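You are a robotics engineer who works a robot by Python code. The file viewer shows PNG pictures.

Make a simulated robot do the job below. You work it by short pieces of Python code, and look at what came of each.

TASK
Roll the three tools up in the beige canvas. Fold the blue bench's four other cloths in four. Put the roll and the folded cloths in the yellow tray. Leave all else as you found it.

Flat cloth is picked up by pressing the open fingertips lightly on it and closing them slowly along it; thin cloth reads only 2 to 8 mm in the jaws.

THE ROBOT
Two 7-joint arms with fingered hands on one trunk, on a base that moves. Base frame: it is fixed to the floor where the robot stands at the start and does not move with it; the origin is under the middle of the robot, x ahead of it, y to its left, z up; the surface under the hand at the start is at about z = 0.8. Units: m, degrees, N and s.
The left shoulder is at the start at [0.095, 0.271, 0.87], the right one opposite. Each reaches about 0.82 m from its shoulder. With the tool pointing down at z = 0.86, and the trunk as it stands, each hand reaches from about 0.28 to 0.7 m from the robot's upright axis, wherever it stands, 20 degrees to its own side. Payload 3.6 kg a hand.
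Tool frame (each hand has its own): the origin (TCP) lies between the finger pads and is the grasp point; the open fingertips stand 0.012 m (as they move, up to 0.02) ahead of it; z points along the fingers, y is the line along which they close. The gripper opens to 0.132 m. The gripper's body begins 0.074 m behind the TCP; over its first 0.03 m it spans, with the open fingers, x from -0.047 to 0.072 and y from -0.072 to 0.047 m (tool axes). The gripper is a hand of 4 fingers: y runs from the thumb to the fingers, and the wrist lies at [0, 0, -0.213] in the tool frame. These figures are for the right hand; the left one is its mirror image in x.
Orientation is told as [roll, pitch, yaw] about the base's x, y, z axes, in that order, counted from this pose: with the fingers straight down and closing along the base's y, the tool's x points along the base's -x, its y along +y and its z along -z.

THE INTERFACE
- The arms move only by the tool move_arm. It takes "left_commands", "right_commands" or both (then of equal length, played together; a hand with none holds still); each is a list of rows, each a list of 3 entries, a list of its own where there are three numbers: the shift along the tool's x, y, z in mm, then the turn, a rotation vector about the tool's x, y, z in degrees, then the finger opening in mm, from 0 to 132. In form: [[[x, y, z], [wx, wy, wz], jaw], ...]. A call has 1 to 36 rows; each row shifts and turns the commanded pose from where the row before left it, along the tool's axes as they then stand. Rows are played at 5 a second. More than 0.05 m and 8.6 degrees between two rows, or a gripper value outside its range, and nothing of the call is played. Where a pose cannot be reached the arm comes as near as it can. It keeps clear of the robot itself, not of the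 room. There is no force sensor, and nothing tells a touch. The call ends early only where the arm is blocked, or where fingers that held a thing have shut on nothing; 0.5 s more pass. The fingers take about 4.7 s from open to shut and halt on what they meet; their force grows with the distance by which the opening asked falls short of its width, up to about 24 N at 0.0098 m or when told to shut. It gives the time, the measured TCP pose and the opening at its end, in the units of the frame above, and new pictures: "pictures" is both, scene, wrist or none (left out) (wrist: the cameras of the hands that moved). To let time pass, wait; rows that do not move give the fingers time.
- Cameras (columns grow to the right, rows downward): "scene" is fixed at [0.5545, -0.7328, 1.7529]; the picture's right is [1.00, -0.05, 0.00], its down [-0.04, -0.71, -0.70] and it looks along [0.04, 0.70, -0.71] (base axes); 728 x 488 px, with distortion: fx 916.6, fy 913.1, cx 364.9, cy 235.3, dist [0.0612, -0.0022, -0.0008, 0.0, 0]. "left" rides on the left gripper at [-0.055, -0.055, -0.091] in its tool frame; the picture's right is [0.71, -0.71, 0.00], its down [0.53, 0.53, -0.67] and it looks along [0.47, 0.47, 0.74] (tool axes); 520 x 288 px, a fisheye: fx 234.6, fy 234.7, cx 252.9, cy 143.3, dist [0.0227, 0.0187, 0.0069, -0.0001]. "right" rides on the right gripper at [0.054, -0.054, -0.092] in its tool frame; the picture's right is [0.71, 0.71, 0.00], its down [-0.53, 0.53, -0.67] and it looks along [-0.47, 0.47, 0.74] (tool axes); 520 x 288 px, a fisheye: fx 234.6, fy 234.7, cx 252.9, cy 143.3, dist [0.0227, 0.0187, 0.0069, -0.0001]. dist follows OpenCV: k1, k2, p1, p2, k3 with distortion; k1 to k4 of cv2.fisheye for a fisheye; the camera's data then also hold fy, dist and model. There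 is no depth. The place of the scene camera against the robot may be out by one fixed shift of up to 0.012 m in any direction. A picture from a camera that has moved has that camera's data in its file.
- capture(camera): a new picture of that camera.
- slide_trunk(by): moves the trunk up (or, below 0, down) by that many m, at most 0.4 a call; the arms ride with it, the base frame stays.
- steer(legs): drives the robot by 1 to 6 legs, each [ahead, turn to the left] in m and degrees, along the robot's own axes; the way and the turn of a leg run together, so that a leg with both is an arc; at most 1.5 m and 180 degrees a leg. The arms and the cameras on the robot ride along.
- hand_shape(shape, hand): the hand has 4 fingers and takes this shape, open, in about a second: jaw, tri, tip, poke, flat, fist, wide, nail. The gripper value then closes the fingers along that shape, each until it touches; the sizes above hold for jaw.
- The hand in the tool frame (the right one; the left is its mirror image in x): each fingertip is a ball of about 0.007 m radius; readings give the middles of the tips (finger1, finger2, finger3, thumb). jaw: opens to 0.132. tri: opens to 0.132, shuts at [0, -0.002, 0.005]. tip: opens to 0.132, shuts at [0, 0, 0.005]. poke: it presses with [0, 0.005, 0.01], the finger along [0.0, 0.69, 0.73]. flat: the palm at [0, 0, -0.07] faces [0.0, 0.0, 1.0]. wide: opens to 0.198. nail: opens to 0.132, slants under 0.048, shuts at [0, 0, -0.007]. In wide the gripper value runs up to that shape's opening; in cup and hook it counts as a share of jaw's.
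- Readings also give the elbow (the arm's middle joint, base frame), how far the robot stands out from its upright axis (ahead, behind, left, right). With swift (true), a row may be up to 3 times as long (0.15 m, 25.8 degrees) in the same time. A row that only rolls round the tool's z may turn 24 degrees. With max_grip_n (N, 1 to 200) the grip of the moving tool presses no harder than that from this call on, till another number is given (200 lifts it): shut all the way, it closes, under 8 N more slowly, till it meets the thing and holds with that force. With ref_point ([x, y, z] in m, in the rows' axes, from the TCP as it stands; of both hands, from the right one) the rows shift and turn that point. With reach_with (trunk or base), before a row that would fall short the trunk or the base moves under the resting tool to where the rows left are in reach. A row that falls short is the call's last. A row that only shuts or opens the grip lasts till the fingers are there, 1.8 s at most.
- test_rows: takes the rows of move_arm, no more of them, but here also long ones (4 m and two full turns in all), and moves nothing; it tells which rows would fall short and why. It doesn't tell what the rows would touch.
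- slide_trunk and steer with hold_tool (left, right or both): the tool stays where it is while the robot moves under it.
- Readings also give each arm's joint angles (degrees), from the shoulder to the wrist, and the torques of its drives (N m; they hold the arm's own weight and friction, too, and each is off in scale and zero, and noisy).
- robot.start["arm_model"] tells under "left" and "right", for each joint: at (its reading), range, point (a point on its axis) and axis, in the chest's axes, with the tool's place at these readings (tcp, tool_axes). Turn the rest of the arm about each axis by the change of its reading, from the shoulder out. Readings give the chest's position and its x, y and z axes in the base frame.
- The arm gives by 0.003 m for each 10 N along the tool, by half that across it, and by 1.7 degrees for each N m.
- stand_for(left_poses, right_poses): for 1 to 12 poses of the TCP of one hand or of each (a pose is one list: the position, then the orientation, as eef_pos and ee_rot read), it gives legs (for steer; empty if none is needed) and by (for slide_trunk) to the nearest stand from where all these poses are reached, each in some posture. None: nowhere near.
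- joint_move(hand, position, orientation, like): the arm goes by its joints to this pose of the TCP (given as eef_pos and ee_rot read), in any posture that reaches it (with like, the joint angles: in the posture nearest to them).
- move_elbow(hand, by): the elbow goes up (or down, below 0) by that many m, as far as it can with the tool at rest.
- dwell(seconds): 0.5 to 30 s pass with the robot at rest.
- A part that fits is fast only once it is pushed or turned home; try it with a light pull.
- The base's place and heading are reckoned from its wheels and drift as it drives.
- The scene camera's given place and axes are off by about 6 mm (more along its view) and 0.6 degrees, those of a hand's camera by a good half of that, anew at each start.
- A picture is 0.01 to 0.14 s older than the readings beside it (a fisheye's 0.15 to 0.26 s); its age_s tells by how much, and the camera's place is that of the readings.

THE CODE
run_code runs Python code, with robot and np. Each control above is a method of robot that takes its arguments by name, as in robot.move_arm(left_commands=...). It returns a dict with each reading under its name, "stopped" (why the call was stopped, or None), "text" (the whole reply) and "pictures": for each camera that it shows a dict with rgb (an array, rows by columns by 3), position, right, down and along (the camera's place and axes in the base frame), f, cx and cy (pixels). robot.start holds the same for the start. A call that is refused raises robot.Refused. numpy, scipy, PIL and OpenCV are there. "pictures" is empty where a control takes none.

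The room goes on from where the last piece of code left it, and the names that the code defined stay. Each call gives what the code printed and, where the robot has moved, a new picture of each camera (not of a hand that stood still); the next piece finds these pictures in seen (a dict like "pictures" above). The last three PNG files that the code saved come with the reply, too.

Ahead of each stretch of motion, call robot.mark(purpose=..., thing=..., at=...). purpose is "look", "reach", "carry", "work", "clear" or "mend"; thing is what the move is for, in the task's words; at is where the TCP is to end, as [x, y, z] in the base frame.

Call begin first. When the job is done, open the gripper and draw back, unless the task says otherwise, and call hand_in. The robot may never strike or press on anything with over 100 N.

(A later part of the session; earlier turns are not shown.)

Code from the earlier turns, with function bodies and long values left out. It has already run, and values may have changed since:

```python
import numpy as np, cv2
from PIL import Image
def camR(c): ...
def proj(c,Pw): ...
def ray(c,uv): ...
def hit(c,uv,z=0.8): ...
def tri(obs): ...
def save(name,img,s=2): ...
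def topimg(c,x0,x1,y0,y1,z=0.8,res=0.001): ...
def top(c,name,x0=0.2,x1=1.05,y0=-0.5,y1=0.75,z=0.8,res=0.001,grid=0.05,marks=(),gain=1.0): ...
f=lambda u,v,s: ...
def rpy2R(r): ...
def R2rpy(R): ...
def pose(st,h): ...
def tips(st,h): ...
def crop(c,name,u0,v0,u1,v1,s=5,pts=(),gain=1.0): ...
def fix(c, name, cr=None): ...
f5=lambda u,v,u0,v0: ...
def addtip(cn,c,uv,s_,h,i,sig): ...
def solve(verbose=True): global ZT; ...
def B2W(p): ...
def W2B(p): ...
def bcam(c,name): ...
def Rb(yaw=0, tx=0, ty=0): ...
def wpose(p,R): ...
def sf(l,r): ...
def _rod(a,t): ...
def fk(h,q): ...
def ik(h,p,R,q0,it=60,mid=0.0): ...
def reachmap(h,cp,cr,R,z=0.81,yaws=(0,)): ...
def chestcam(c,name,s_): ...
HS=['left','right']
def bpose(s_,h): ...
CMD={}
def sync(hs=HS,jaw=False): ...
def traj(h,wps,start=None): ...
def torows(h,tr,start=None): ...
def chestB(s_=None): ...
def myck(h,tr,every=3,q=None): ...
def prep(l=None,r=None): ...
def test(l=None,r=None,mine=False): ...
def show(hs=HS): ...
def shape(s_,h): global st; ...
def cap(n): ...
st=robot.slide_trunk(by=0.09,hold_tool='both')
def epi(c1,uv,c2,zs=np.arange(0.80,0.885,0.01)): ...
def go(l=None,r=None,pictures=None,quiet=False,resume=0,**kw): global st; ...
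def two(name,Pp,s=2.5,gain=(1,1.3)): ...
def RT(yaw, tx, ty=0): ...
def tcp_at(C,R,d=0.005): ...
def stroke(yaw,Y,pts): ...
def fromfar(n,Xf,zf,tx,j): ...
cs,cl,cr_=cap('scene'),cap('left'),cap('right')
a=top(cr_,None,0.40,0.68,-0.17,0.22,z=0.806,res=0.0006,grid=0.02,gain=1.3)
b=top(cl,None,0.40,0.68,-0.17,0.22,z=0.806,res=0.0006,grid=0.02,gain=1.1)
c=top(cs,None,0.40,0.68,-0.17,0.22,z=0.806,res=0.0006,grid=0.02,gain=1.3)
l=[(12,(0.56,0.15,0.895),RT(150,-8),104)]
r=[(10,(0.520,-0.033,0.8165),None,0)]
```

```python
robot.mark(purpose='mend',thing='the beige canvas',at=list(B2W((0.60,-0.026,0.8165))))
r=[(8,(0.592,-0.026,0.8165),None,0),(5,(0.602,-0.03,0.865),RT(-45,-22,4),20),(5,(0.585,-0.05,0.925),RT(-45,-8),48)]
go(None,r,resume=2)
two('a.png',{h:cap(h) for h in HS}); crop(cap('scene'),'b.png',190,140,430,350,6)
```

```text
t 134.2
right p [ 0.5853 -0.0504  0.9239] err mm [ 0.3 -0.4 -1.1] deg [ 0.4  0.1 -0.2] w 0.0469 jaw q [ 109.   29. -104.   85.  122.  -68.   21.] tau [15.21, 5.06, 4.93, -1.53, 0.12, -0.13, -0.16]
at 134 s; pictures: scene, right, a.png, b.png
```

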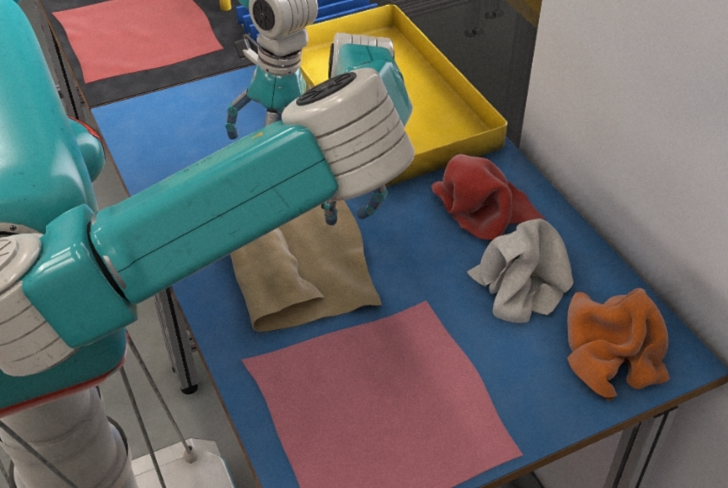

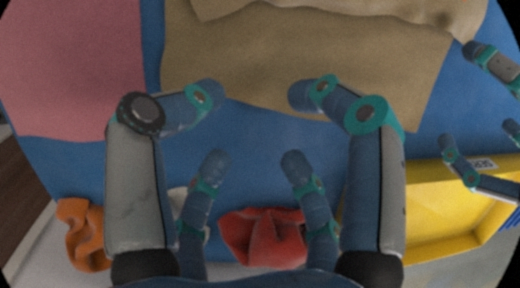

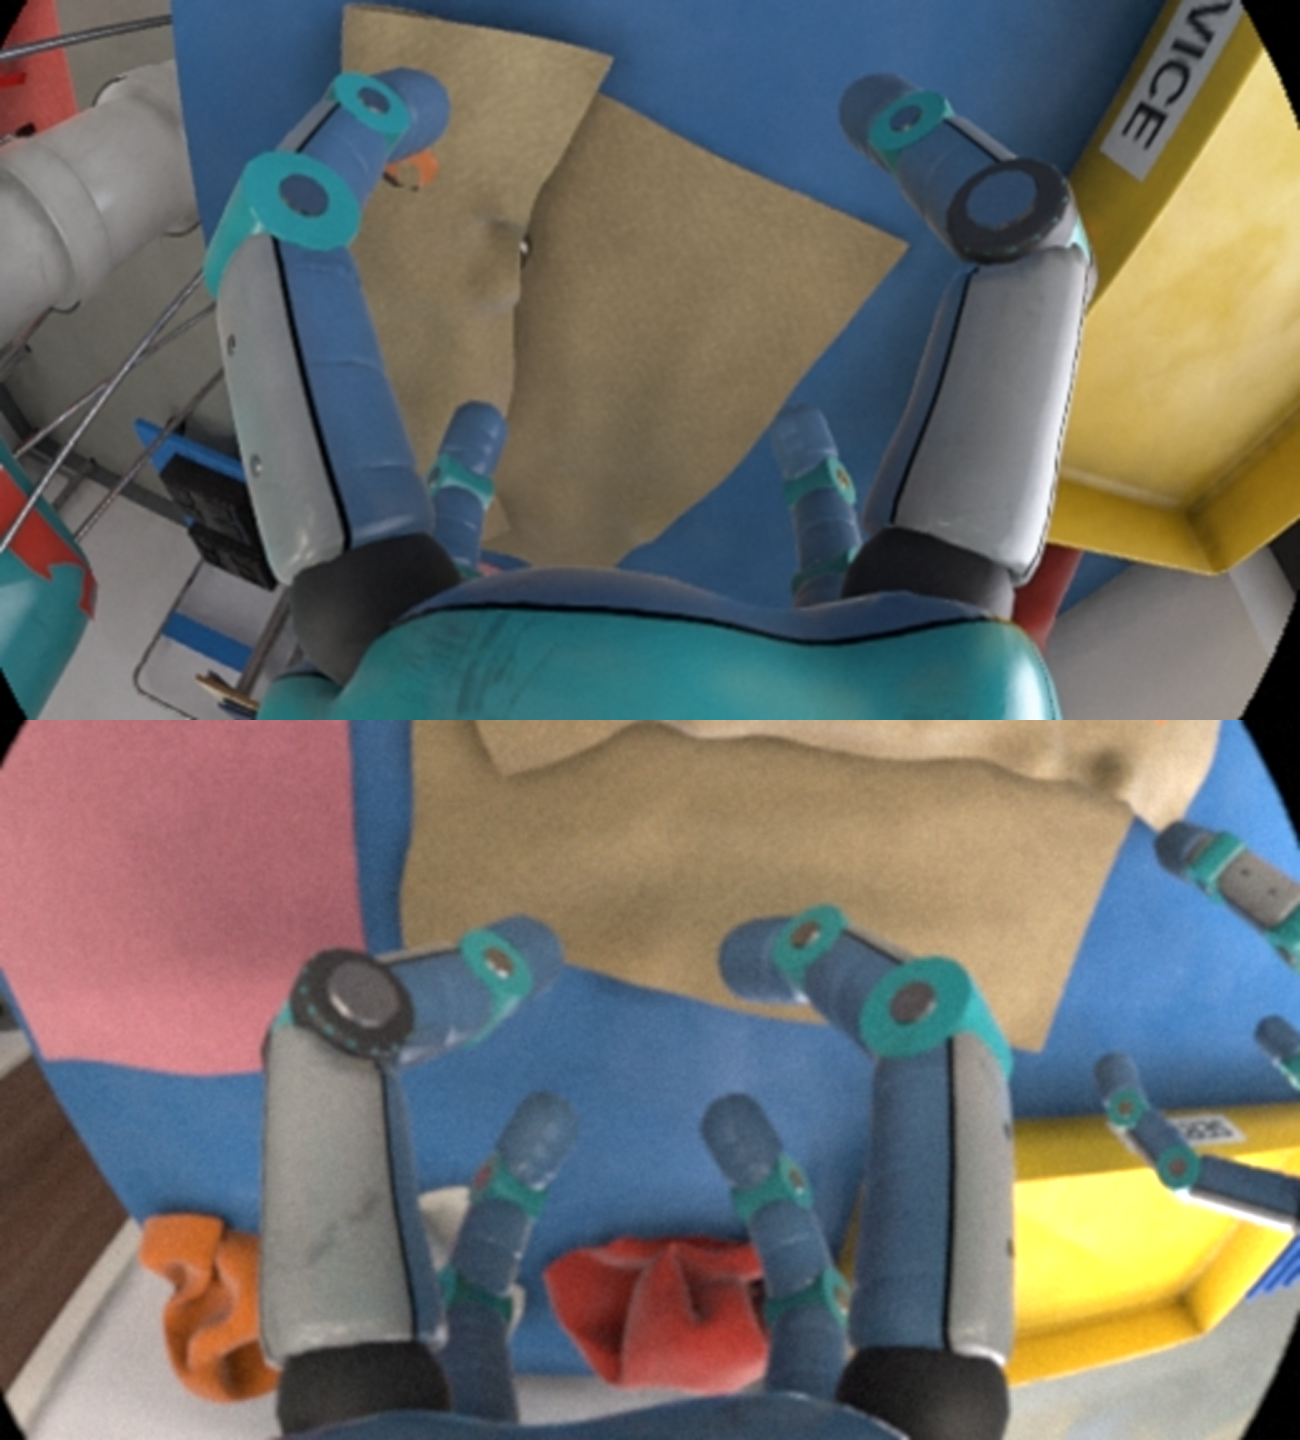

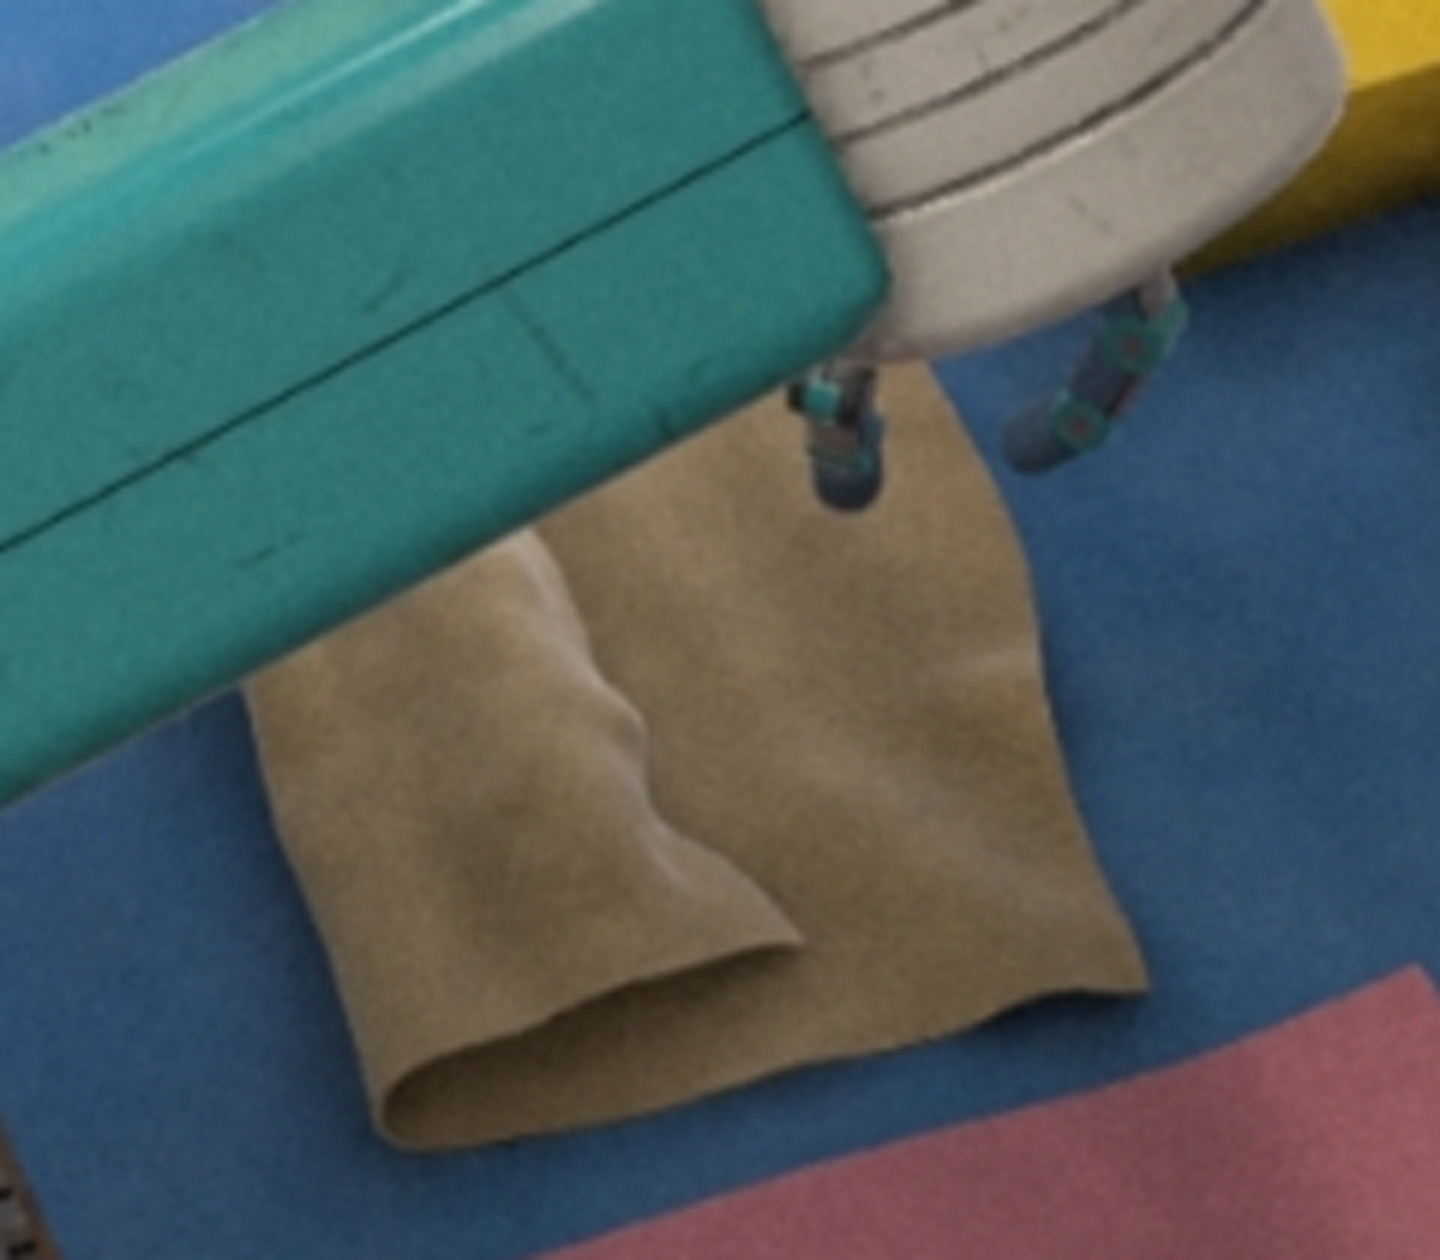

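```python
def tops(x0,x1,y0,y1,z=0.806,res=0.0006,names=('right','left','scene'),name='t.png',grid=0.02,marks=()):
    g={'right':1.3,'left':1.05,'scene':1.25}
    Image.fromarray(np.hstack([top(cap(n),None,x0,x1,y0,y1,z=z,res=res,grid=grid,gain=g[n],marks=marks) for n in names])).save(name)
tops(0.38,0.68,-0.17,0.22)
```

```text
at 134 s; pictures: t.png
```

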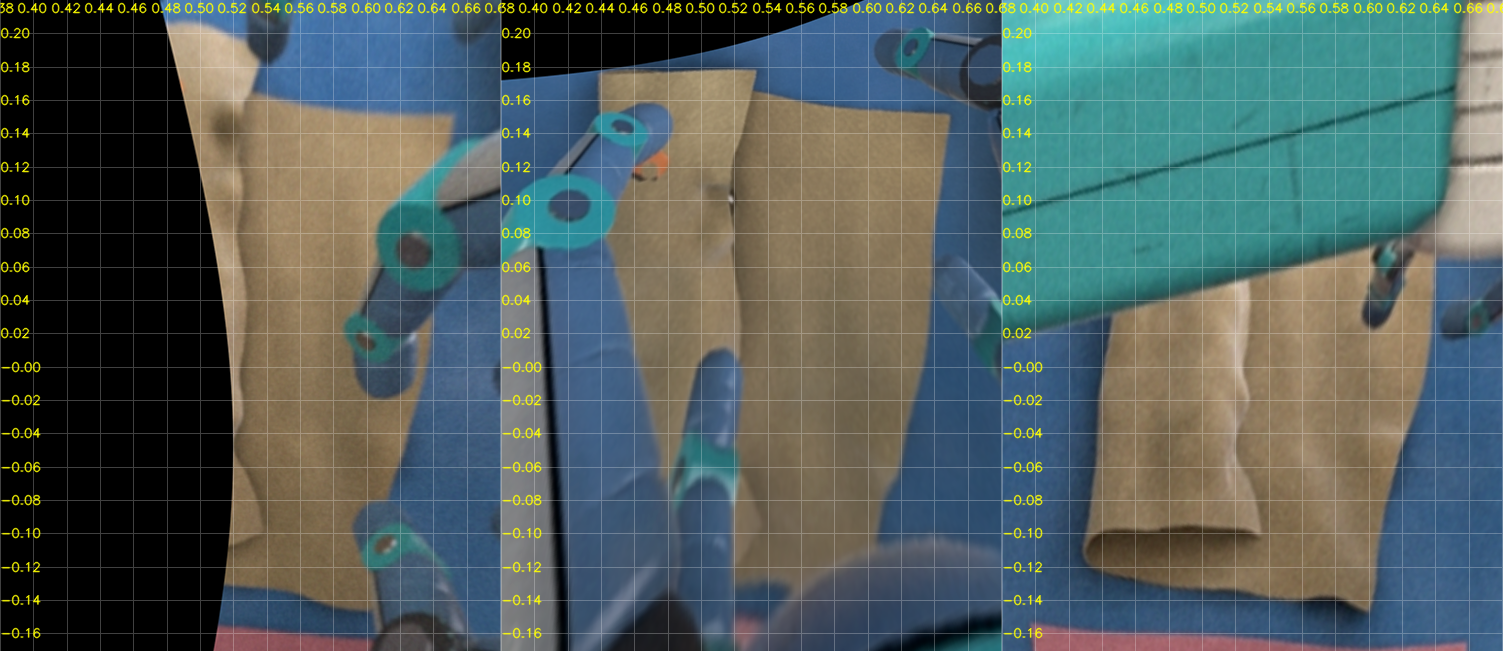

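```python
robot.mark(purpose='mend',thing='the nut driver in the beige canvas',at=list(B2W((0.494,-0.036,0.826))))
r=[(6,(0.560,-0.036,0.862),RT(-45,-24,4),14),(4,(0.543,-0.032,0.827),RT(-45,-26,4),0),(8,(0.494,-0.034,0.826),None,0),(4,(0.512,-0.040,0.85),None,10),(7,(0.575,-0.075,0.905),RT(-25,-4),48)]
go(None,r,resume=2)
tops(0.38,0.68,-0.17,0.22); crop(cap('scene'),'b.png',190,140,430,350,6)
```

```text
t 140.4
right p [ 0.5754 -0.0752  0.9034] err mm [ 0.4 -0.2 -1.6] deg [ 0.2  0.1 -0.1] w 0.046 jaw q [ 107.   34. -104.   95.  113.  -64.    8.] tau [14.41, 5.43, 4.71, -0.71, 0.02, -0.08, -0.09]
at 140 s; pictures: scene, right, t.png, b.png
```

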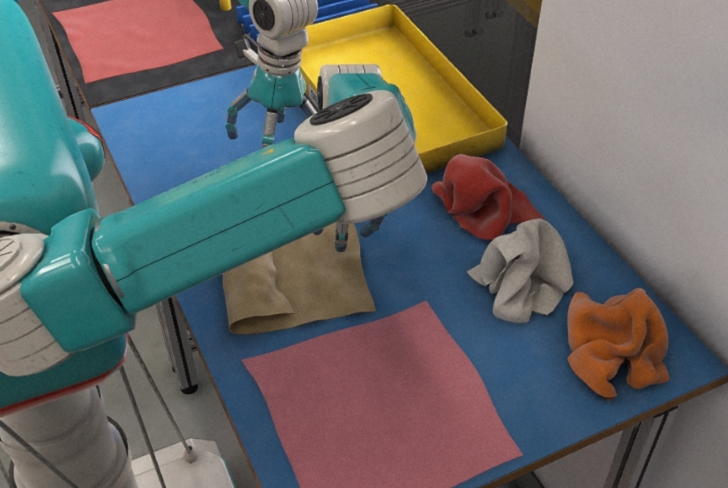

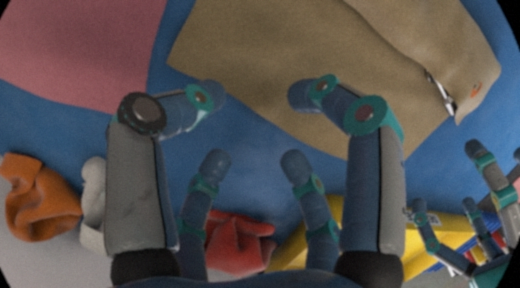

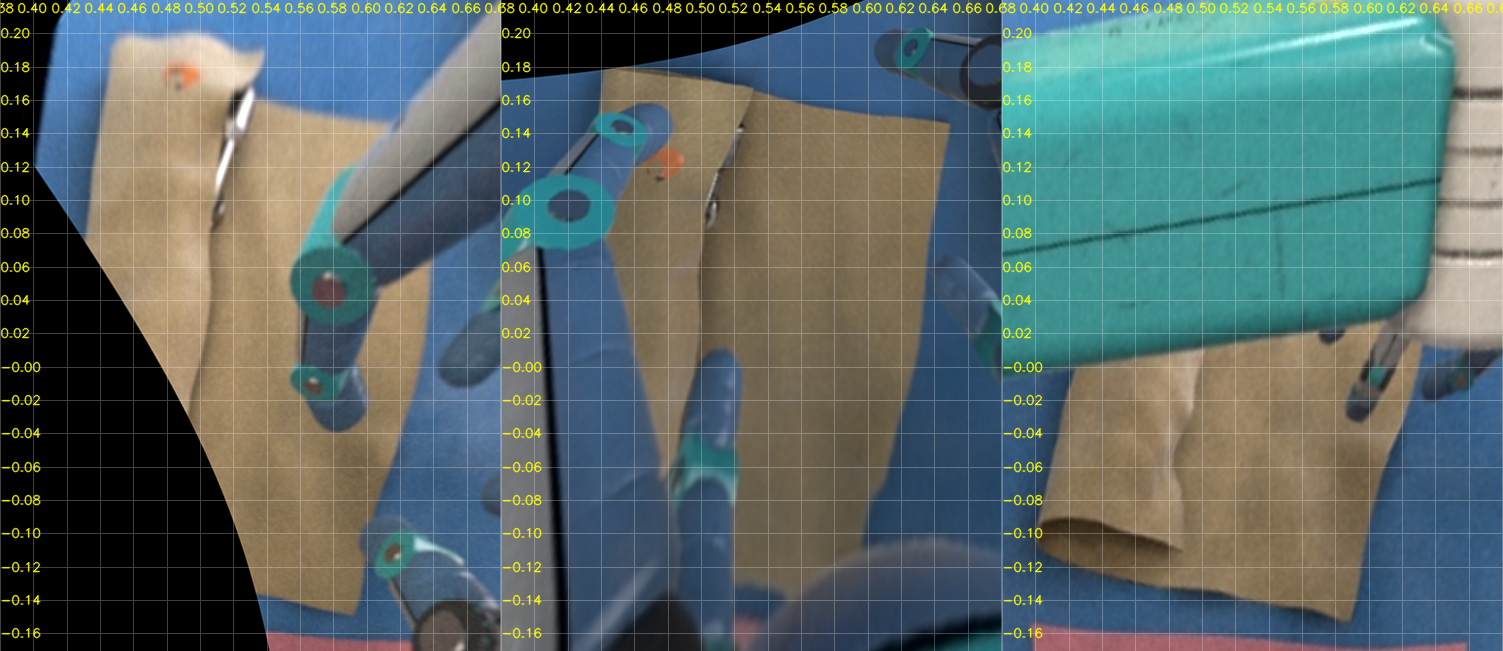

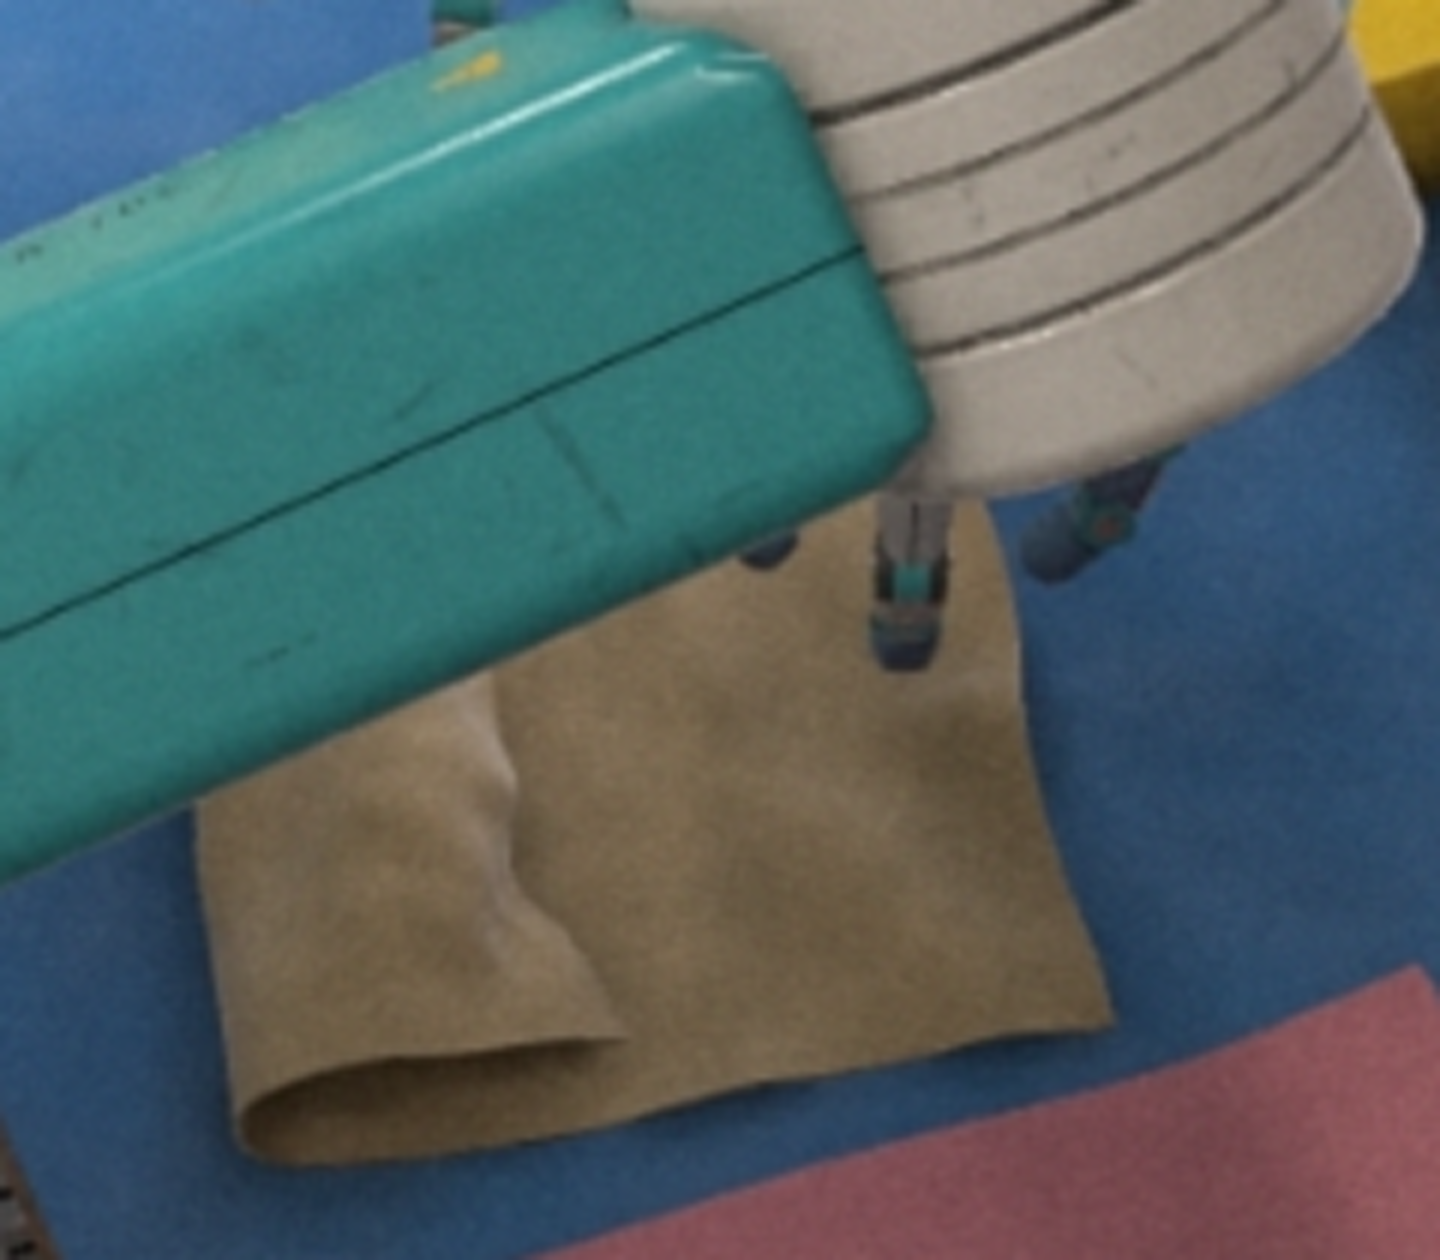

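```python
robot.mark(purpose='reach',thing='the beige canvas',at=list(B2W((0.592,-0.095,0.8115))))
l=[(12,(0.618,0.075,0.885),Rb(162),68),(5,(0.622,0.075,0.8125),None,None),(6,(0.60,0.075,0.87),None,0),(8,(0.52,0.095,0.90),None,0),(8,(0.425,0.11,0.852),Rb(165,5),0)]
r=[(12,(0.590,-0.095,0.885),Rb(-13),68),(5,(0.592,-0.095,0.8115),None,None),(6,(0.57,-0.09,0.87),None,0),(8,(0.49,-0.07,0.90),None,0),(8,(0.395,-0.055,0.852),Rb(-11,5),0)]
test(l,r); myck('left',traj('left',l),6)
shape('tip','right'); shape('tip','left')
go(l[:1],r[:1],max_grip_n=24)
tops(0.42,0.76,-0.19,0.2,z=0.803,res=0.0006,names=('right','left'),marks=[W2B(p) for h in HS for p in tips(st,h)])
```

```text
left rows 39 max step 21.0 mm 1.4 deg
right rows 39 max step 21.0 mm 1.3 deg
every row is in reach
left fingertips at the last pose, as now bent (base frame): [[0.295, 0.254, 0.841], [0.361, 0.203, 0.845], [0.412, 0.268, 0.851], [0.346, 0.32, 0.848]]
right fingertips at the last pose, as now bent (base frame): [[0.357, 0.091, 0.842], [0.381, 0.128, 0.846], [0.418, 0.103, 0.848], [0.393, 0.068, 0.844]]
l 0 [0.563 0.146 0.895] [ 94.  49. -94. 103. -76.  73. 129.] elbow [0.47 0.39 1.2 ] 
l 6 [0.597 0.099 0.891] [ 97.  40. -96.  94. -77.  70. 137.] elbow [0.49 0.35 1.2 ] 
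l 12 [0.619 0.075 0.876] [ 97.  34. -98.  88. -79.  68. 141.] elbow [0.5  0.32 1.19] 
l 18 [0.619 0.075 0.825] [ 91.  31. -98.  85. -85.  66. 142.] elbow [0.5  0.31 1.15] 
l 24 [0.586 0.077 0.881] [ 97.  37. -96.  97. -82.  69. 148.] elbow [0.49 0.33 1.2 ] 
l 30 [0.52  0.095 0.9  ] [101.  44. -97. 115. -84.  66. 160.] elbow [0.48 0.36 1.23] 
l 36 [0.441 0.108 0.862] [  56.   35.  -60.  133. -114.  107.  172.] elbow [0.44 0.39 1.  ] 
l 38 [0.425 0.11  0.852] [  49.   32.  -58.  136. -121.  113.  172.] elbow [0.42 0.38 0.97] 
right tip 0.1316 [[0.0902, -0.0001, -0.0037], [0.0002, 0.0725, 0.0064], [-0.0893, 0.0002, -0.0021], [-0.0003, -0.0716, 0.0057]]
left tip 0.1313 [[-0.0911, -0.0004, -0.005], [0.0003, 0.0731, 0.0042], [0.0932, -0.0011, -0.0069], [-0.0003, -0.0715, 0.0046]]
t 145.1
left p [0.6181 0.0745 0.8846] err mm [ 0.1 -0.5 -0.4] deg [-0.2  0.2  0.1] w 0.0576 tip q [ 96.  35. -94.  89. -80.  71. 142.] tau [15.99, 3.81, 5.44, -1.35, -0.09, -0.04, 0.06]
right p [ 0.5903 -0.0954  0.8833] err mm [ 0.3 -0.4 -1.7] deg [-0.2  0.   0. ] w 0.0607 tip q [ 105.   36. -106.   97.  106.  -60.   -3.] tau [14.54, 5.27, 4.99, -0.9, -0.11, -0.1, -0.07]
at 145 s; pictures: scene, right, left, t.png
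```

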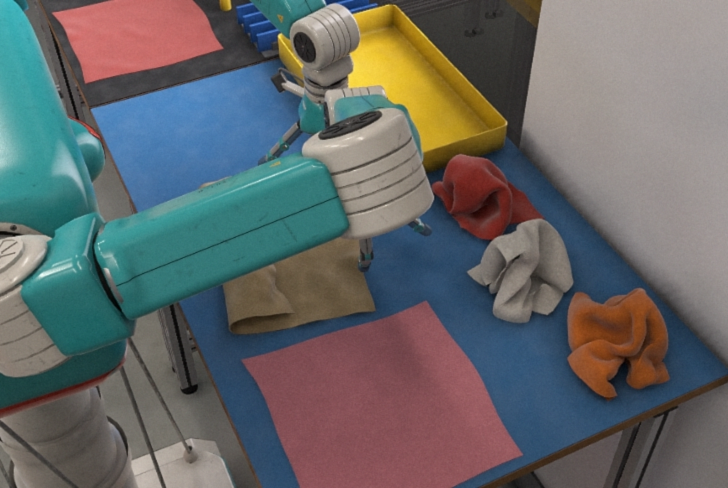

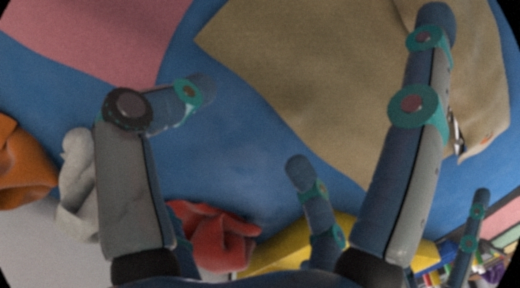

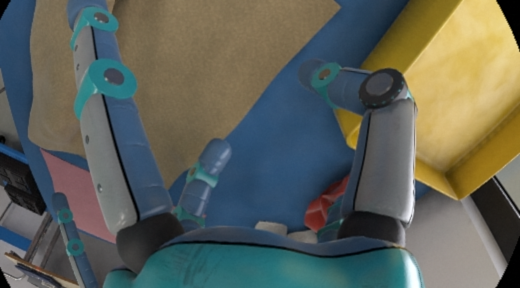

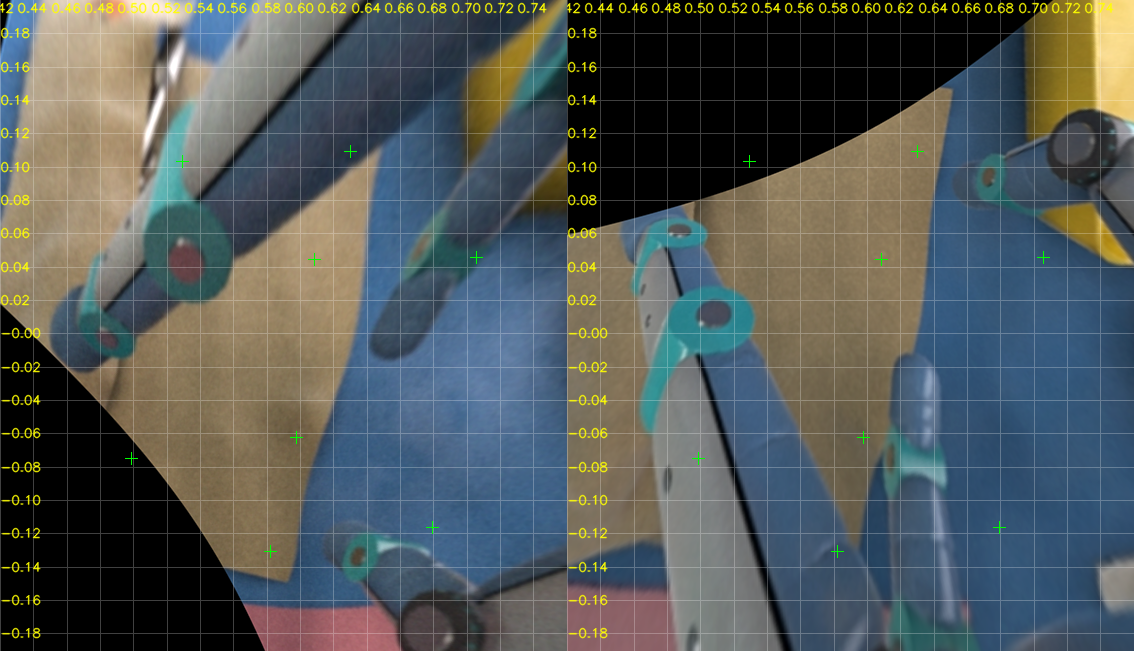

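```python
l=[(5,(0.623,0.076,0.822),None,68),(2,(0.623,0.076,0.8125),None,None)]
r=[(5,(0.592,-0.096,0.822),None,68),(2,(0.592,-0.096,0.8120),None,None)]
go(l,r,resume=2); print(st['left_fingertips'],st['right_fingertips'])
l=[(12,(0.621,0.062,0.8120),None,0)]
r=[(12,(0.595,-0.081,0.8115),None,0)]
go(l,r,resume=4); print(st['left_fingertips'],st['right_fingertips'])
Image.fromarray(np.vstack([crop(cap(h),None,110,40,410,220,4,gain=g) for h,g in zip(HS,(1.1,1.5))])).save('a.png')
```

```text
t 147.2
left p [0.6229 0.0751 0.8168] err mm [-0.1 -0.9  4.3] deg [-0.  -0.1  0.2] w 0.068 tip q [ 90.  31. -97.  84. -85.  66. 141.] tau [12.24, 2.78, 2.65, -0.86, 0.0, -0.22, 0.06]
right p [ 0.5924 -0.0952  0.8148] err mm [0.4 0.8 2.8] deg [ 0.1 -0.2 -0.1] w 0.0686 tip q [  99.   31. -110.   92.  100.  -55.   -1.] tau [12.06, 4.02, 2.24, 0.23, -0.1, -0.16, -0.11]
[[-0.0921, -0.0004, -0.0065], [0.0005, 0.0398, 0.0041], [0.0912, 0.0001, -0.0043], [-0.0003, -0.0414, 0.0048]] [[0.094, -0.0004, -0.0068], [0.0003, 0.041, 0.0052], [-0.0961, 0.0003, -0.01], [0.0003, -0.0419, 0.0055]]
STOPPED at 12 of 12 : stopped in row 12 (right hand): the held thing left the tool; the commanded pose is now the measured one
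t 152.8
left p [0.6201 0.0583 0.8176] err mm [-0.9 -3.7  5.6] deg [-0.4 -0.1 -0.2] w 0.0 tip q [ 90.  28. -97.  82. -85.  66. 142.] tau [10.85, 4.72, 0.06, -2.42, -0.83, 0.75, 0.05]
right p [ 0.5951 -0.0837  0.8144] err mm [ 0.1 -2.7  2.9] deg [-0.6  0.1 -0.3] w 0.0029 tip q [  98.   29. -109.   90.  102.  -57.   -2.] tau [13.04, 2.47, 4.22, 0.02, -0.17, 1.58, -0.14]
[[-0.0824, 0.0005, 0.0016], [0.0, 0.0005, 0.0049], [0.076, -0.0001, 0.0042], [0.0005, -0.0061, 0.0038]] [[0.0951, 0.0, -0.0093], [0.0002, -0.0078, 0.0029], [-0.0955, 0.0001, -0.0076], [-0.0006, -0.0176, 0.0049]]
at 153 s; pictures: scene, right, left, a.png
```

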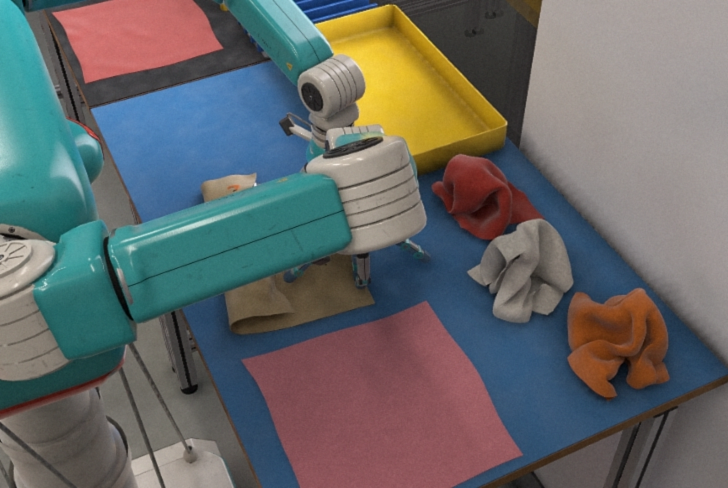

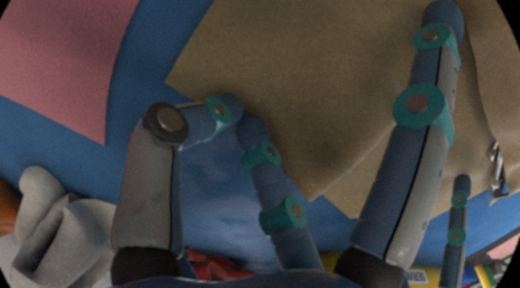

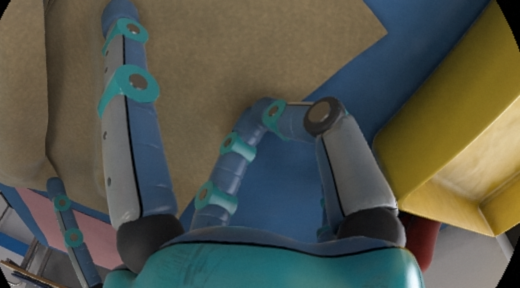

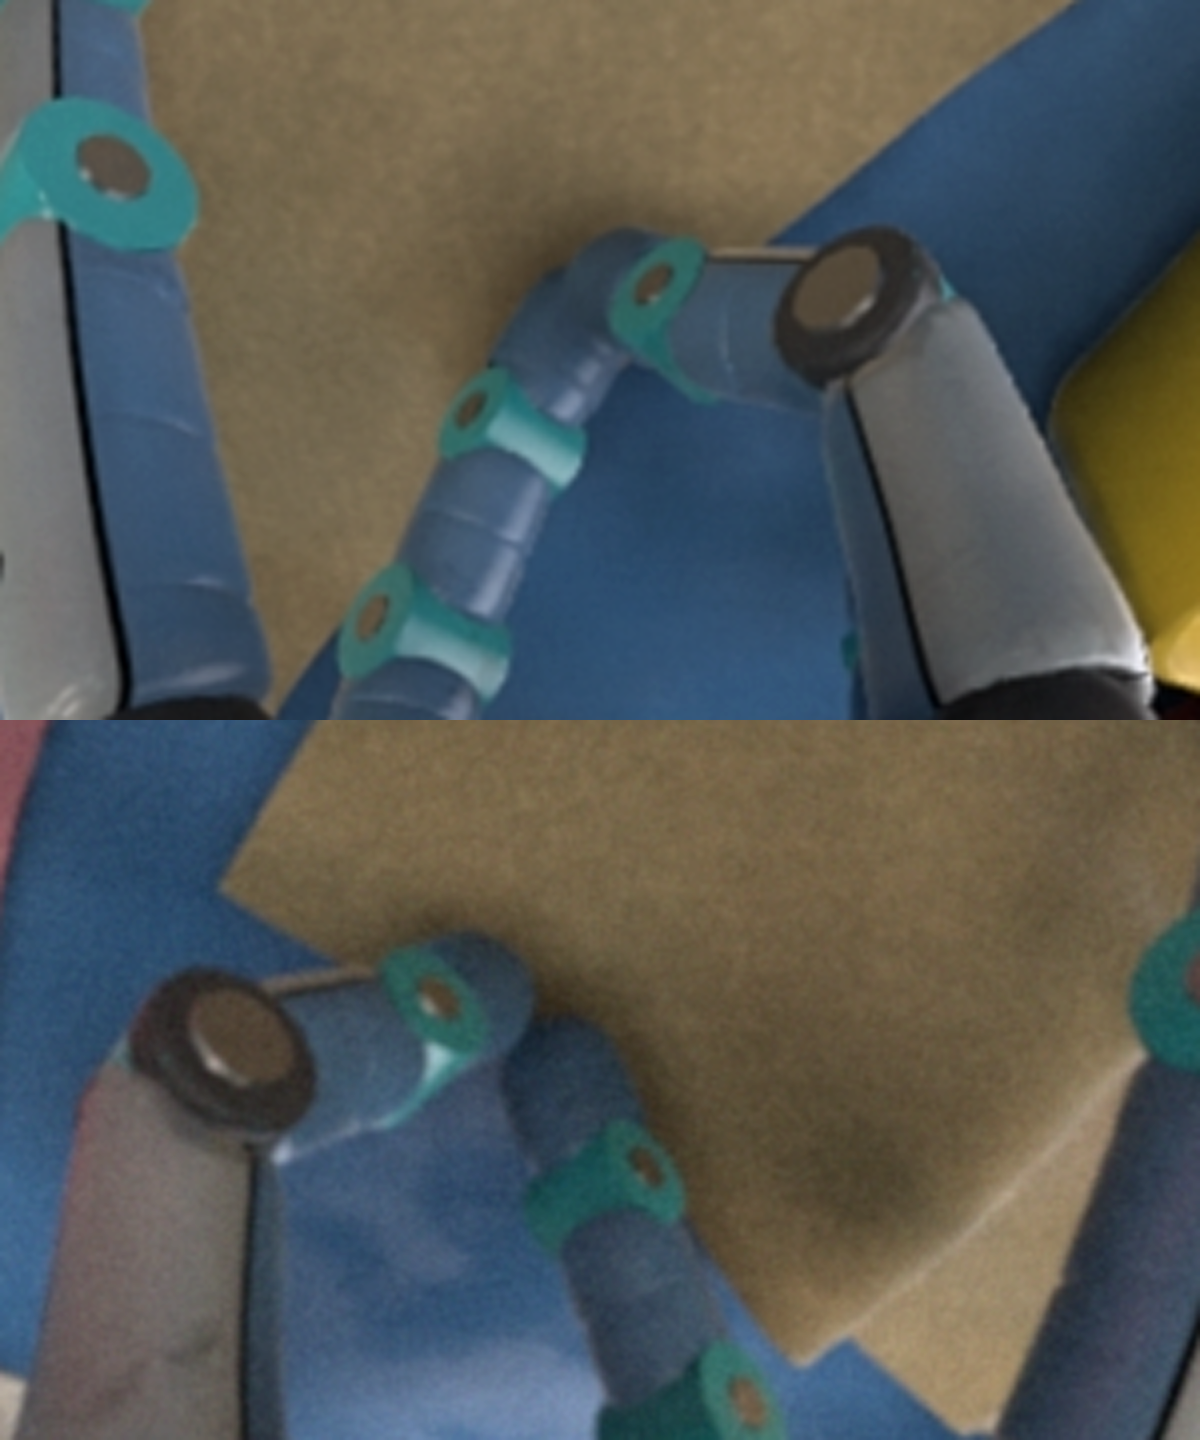

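```python
robot.mark(purpose='mend',thing='the beige canvas',at=list(B2W((0.592,-0.09,0.83))))
l=[(3,(0.621,0.062,0.83),None,10),(11,(0.622,0.070,0.835),None,72)]
r=[(3,(0.595,-0.081,0.83),None,10),(11,(0.592,-0.088,0.835),None,72)]
go(l,r,resume=3)
tops(0.48,0.74,-0.19,0.2,z=0.803,res=0.0005,names=('right','left'),marks=[W2B(p) for h in HS for p in tips(st,h)])
```

```text
t 157.7
left p [0.6225 0.0695 0.8337] err mm [ 0.5 -0.5 -1.3] deg [ 0.   0.1 -0.1] w 0.0711 tip q [ 91.  31. -96.  85. -84.  68. 142.] tau [15.92, 3.5, 5.11, -1.52, -0.04, 0.05, 0.08]
right p [ 0.5926 -0.0882  0.8343] err mm [ 0.6 -0.2 -0.7] deg [-0.1  0.  -0.3] w 0.0704 tip q [ 100.   32. -108.   93.  102.  -58.   -1.] tau [15.29, 5.15, 4.73, -0.38, -0.04, -0.05, -0.15]
at 158 s; pictures: scene, right, left, t.png
```

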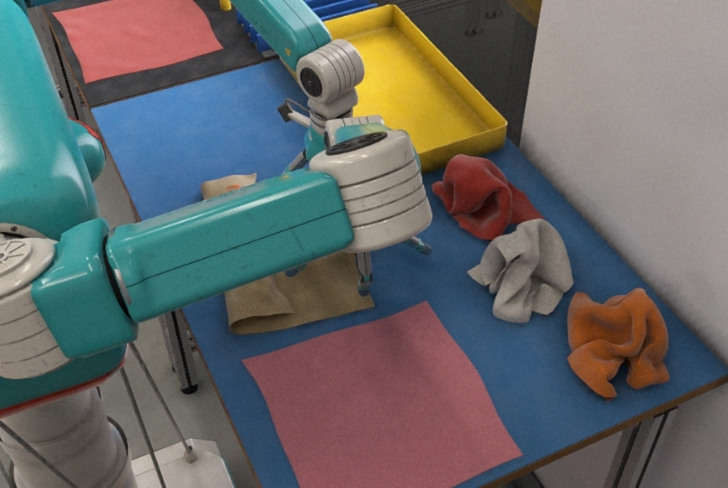

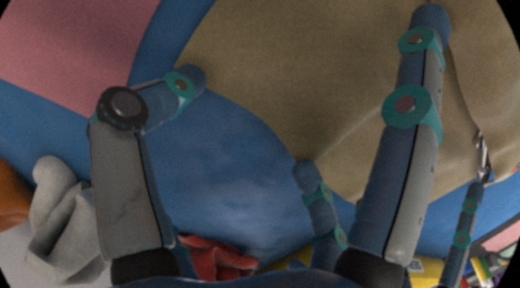

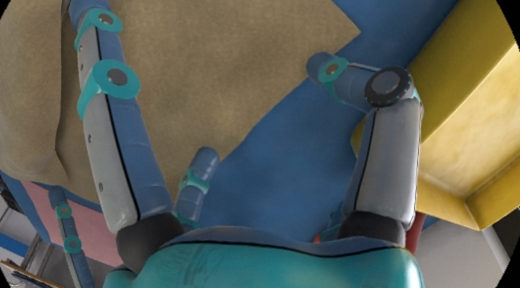

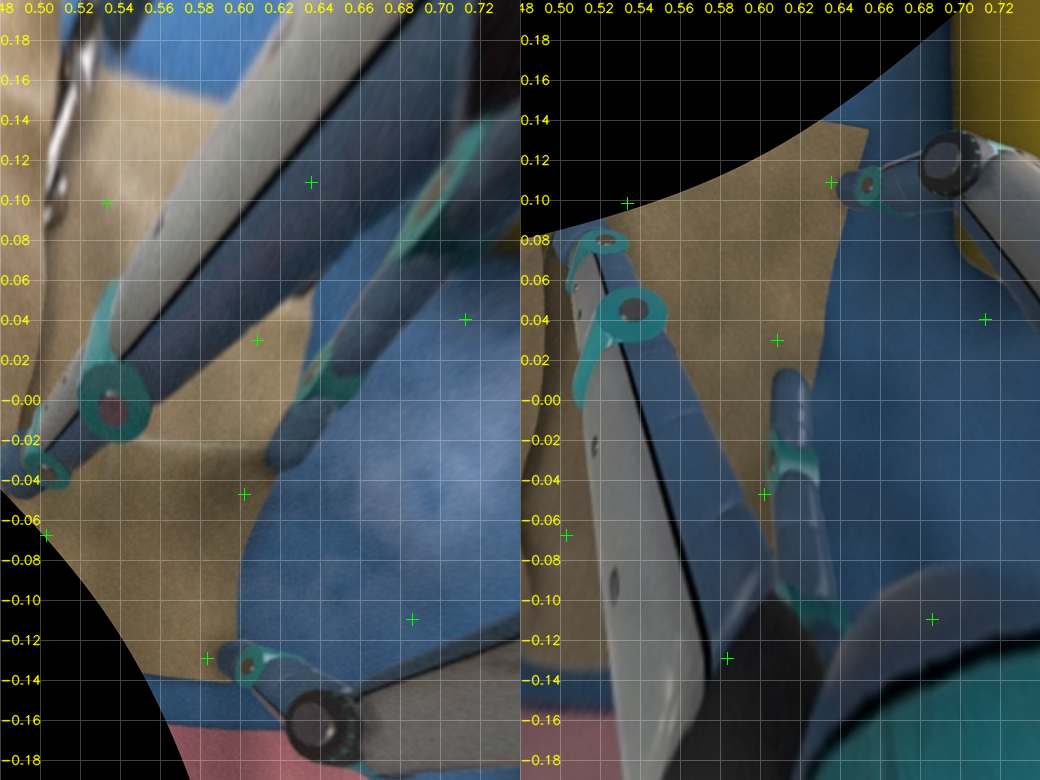

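```python
robot.mark(purpose='reach',thing='the beige canvas',at=list(B2W((0.588,-0.088,0.8115))))
TG={'left':np.array([0.623,0.072,0.8135]),'right':np.array([0.588,-0.088,0.8115])}
go([(4,TG['left'],None,None)],[(4,TG['right'],None,None)],resume=2)
LOG=[]
def logf(j):
    s_='t %.1f j %4.1f'%(st['t'],j)
    for h in HS:
        t=np.array(st[h+'_fingertips'])*1000; p=bpose(st,h)[0]
        s_+=' | %s w %4.1f f2 %5.1f/%4.1f th %5.1f/%4.1f idle %3.0f/%4.1f z %.4f'%(h[0],st[h+'_gripper_width']*1000,t[1,1],t[1,2],t[3,1],t[3,2],abs(t[0,0]),t[0,2],p[2])
    print(s_)
logf(72)
for j in np.arange(68.5,40,-3.5):
    go([(1,TG['left'],None,j)],[(1,TG['right'],None,j)],resume=2,quiet=True); logf(j)
Image.fromarray(np.vstack([crop(cap(h),None,110,40,410,220,4,gain=g) for h,g in zip(HS,(1.1,1.5))])).save('a.png')
```

```text
t 158.7
left p [0.6231 0.0715 0.8168] err mm [ 0.1 -0.5  3.3] deg [ 0.1 -0.   0. ] w 0.0715 tip q [ 90.  30. -97.  83. -85.  66. 141.] tau [12.24, 2.33, 2.78, -1.92, -0.33, -0.4, 0.06]
right p [ 0.5896 -0.0882  0.815 ] err mm [ 1.6 -0.2  3.5] deg [ 0.2 -0.4 -0.3] w 0.0708 tip q [  98.   30. -108.   92.   99.  -56.    0.] tau [11.39, 3.07, 2.85, 1.25, 0.38, -0.07, -0.06]
t 158.7 j 72.0 | l w 71.5 f2  41.9/ 5.3 th -41.8/ 4.9 idle  94/-7.2 z 0.8168 | r w 70.8 f2  42.5/ 5.1 th -41.9/ 3.8 idle  92/-5.9 z 0.8150
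t 159.7 j 68.5 | l w 59.4 f2  30.0/ 3.7 th -40.1/ 5.4 idle  88/-2.7 z 0.8162 | r w 61.2 f2  35.3/ 4.0 th -35.8/ 4.6 idle  88/-1.9 z 0.8143
t 161.0 j 65.0 | l w 64.0 f2  37.2/ 5.7 th -40.1/ 5.4 idle  94/-6.7 z 0.8170 | r w 63.6 f2  36.0/ 4.6 th -38.4/ 5.0 idle  90/-4.2 z 0.8145
t 161.7 j 61.5 | l w 59.8 f2  32.6/ 3.6 th -39.6/ 5.3 idle  90/-3.9 z 0.8164 | r w 62.7 f2  37.3/ 4.5 th -38.4/ 5.0 idle  92/-5.8 z 0.8150
t 162.4 j 58.0 | l w 57.6 f2  29.4/ 4.1 th -38.3/ 4.9 idle  84/-1.2 z 0.8163 | r w 49.9 f2  22.2/ 2.1 th -32.1/ 3.6 idle  90/-4.3 z 0.8131
t 163.8 j 54.5 | l w 51.5 f2  26.2/ 4.5 th -36.6/ 4.9 idle  90/-4.4 z 0.8165 | r w 53.9 f2  30.5/ 3.5 th -32.1/ 5.4 idle  92/-6.4 z 0.8146
t 164.8 j 51.0 | l w 53.2 f2  29.0/ 4.6 th -35.7/ 5.5 idle  93/-6.3 z 0.8169 | r w 42.9 f2  21.5/ 3.0 th -25.6/ 3.9 idle  87/-1.4 z 0.8135
STOPPED at 1 of 1 : stopped in row 1 (left hand): the held thing left the tool; the commanded pose is now the measured one
t 167.0 j 47.5 | l w 49.5 f2  32.3/ 6.2 th -32.0/ 4.7 idle  92/-6.5 z 0.8176 | r w 42.9 f2  21.6/ 1.4 th -24.9/ 2.7 idle  90/-3.8 z 0.8128
t 169.0 j 44.0 | l w 46.0 f2  30.0/ 5.5 th -30.0/ 4.9 idle  92/-6.5 z 0.8176 | r w 43.6 f2  26.1/ 4.5 th -27.1/ 5.0 idle  96/-9.8 z 0.8143
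t 169.9 j 40.5 | l w 30.4 f2  12.0/-0.1 th -17.2/ 2.4 idle  85/-2.0 z 0.8142 | r w 38.3 f2  18.4/ 1.6 th -23.4/ 3.3 idle  89/-4.0 z 0.8129
at 170 s; pictures: scene, right, left, a.png
```

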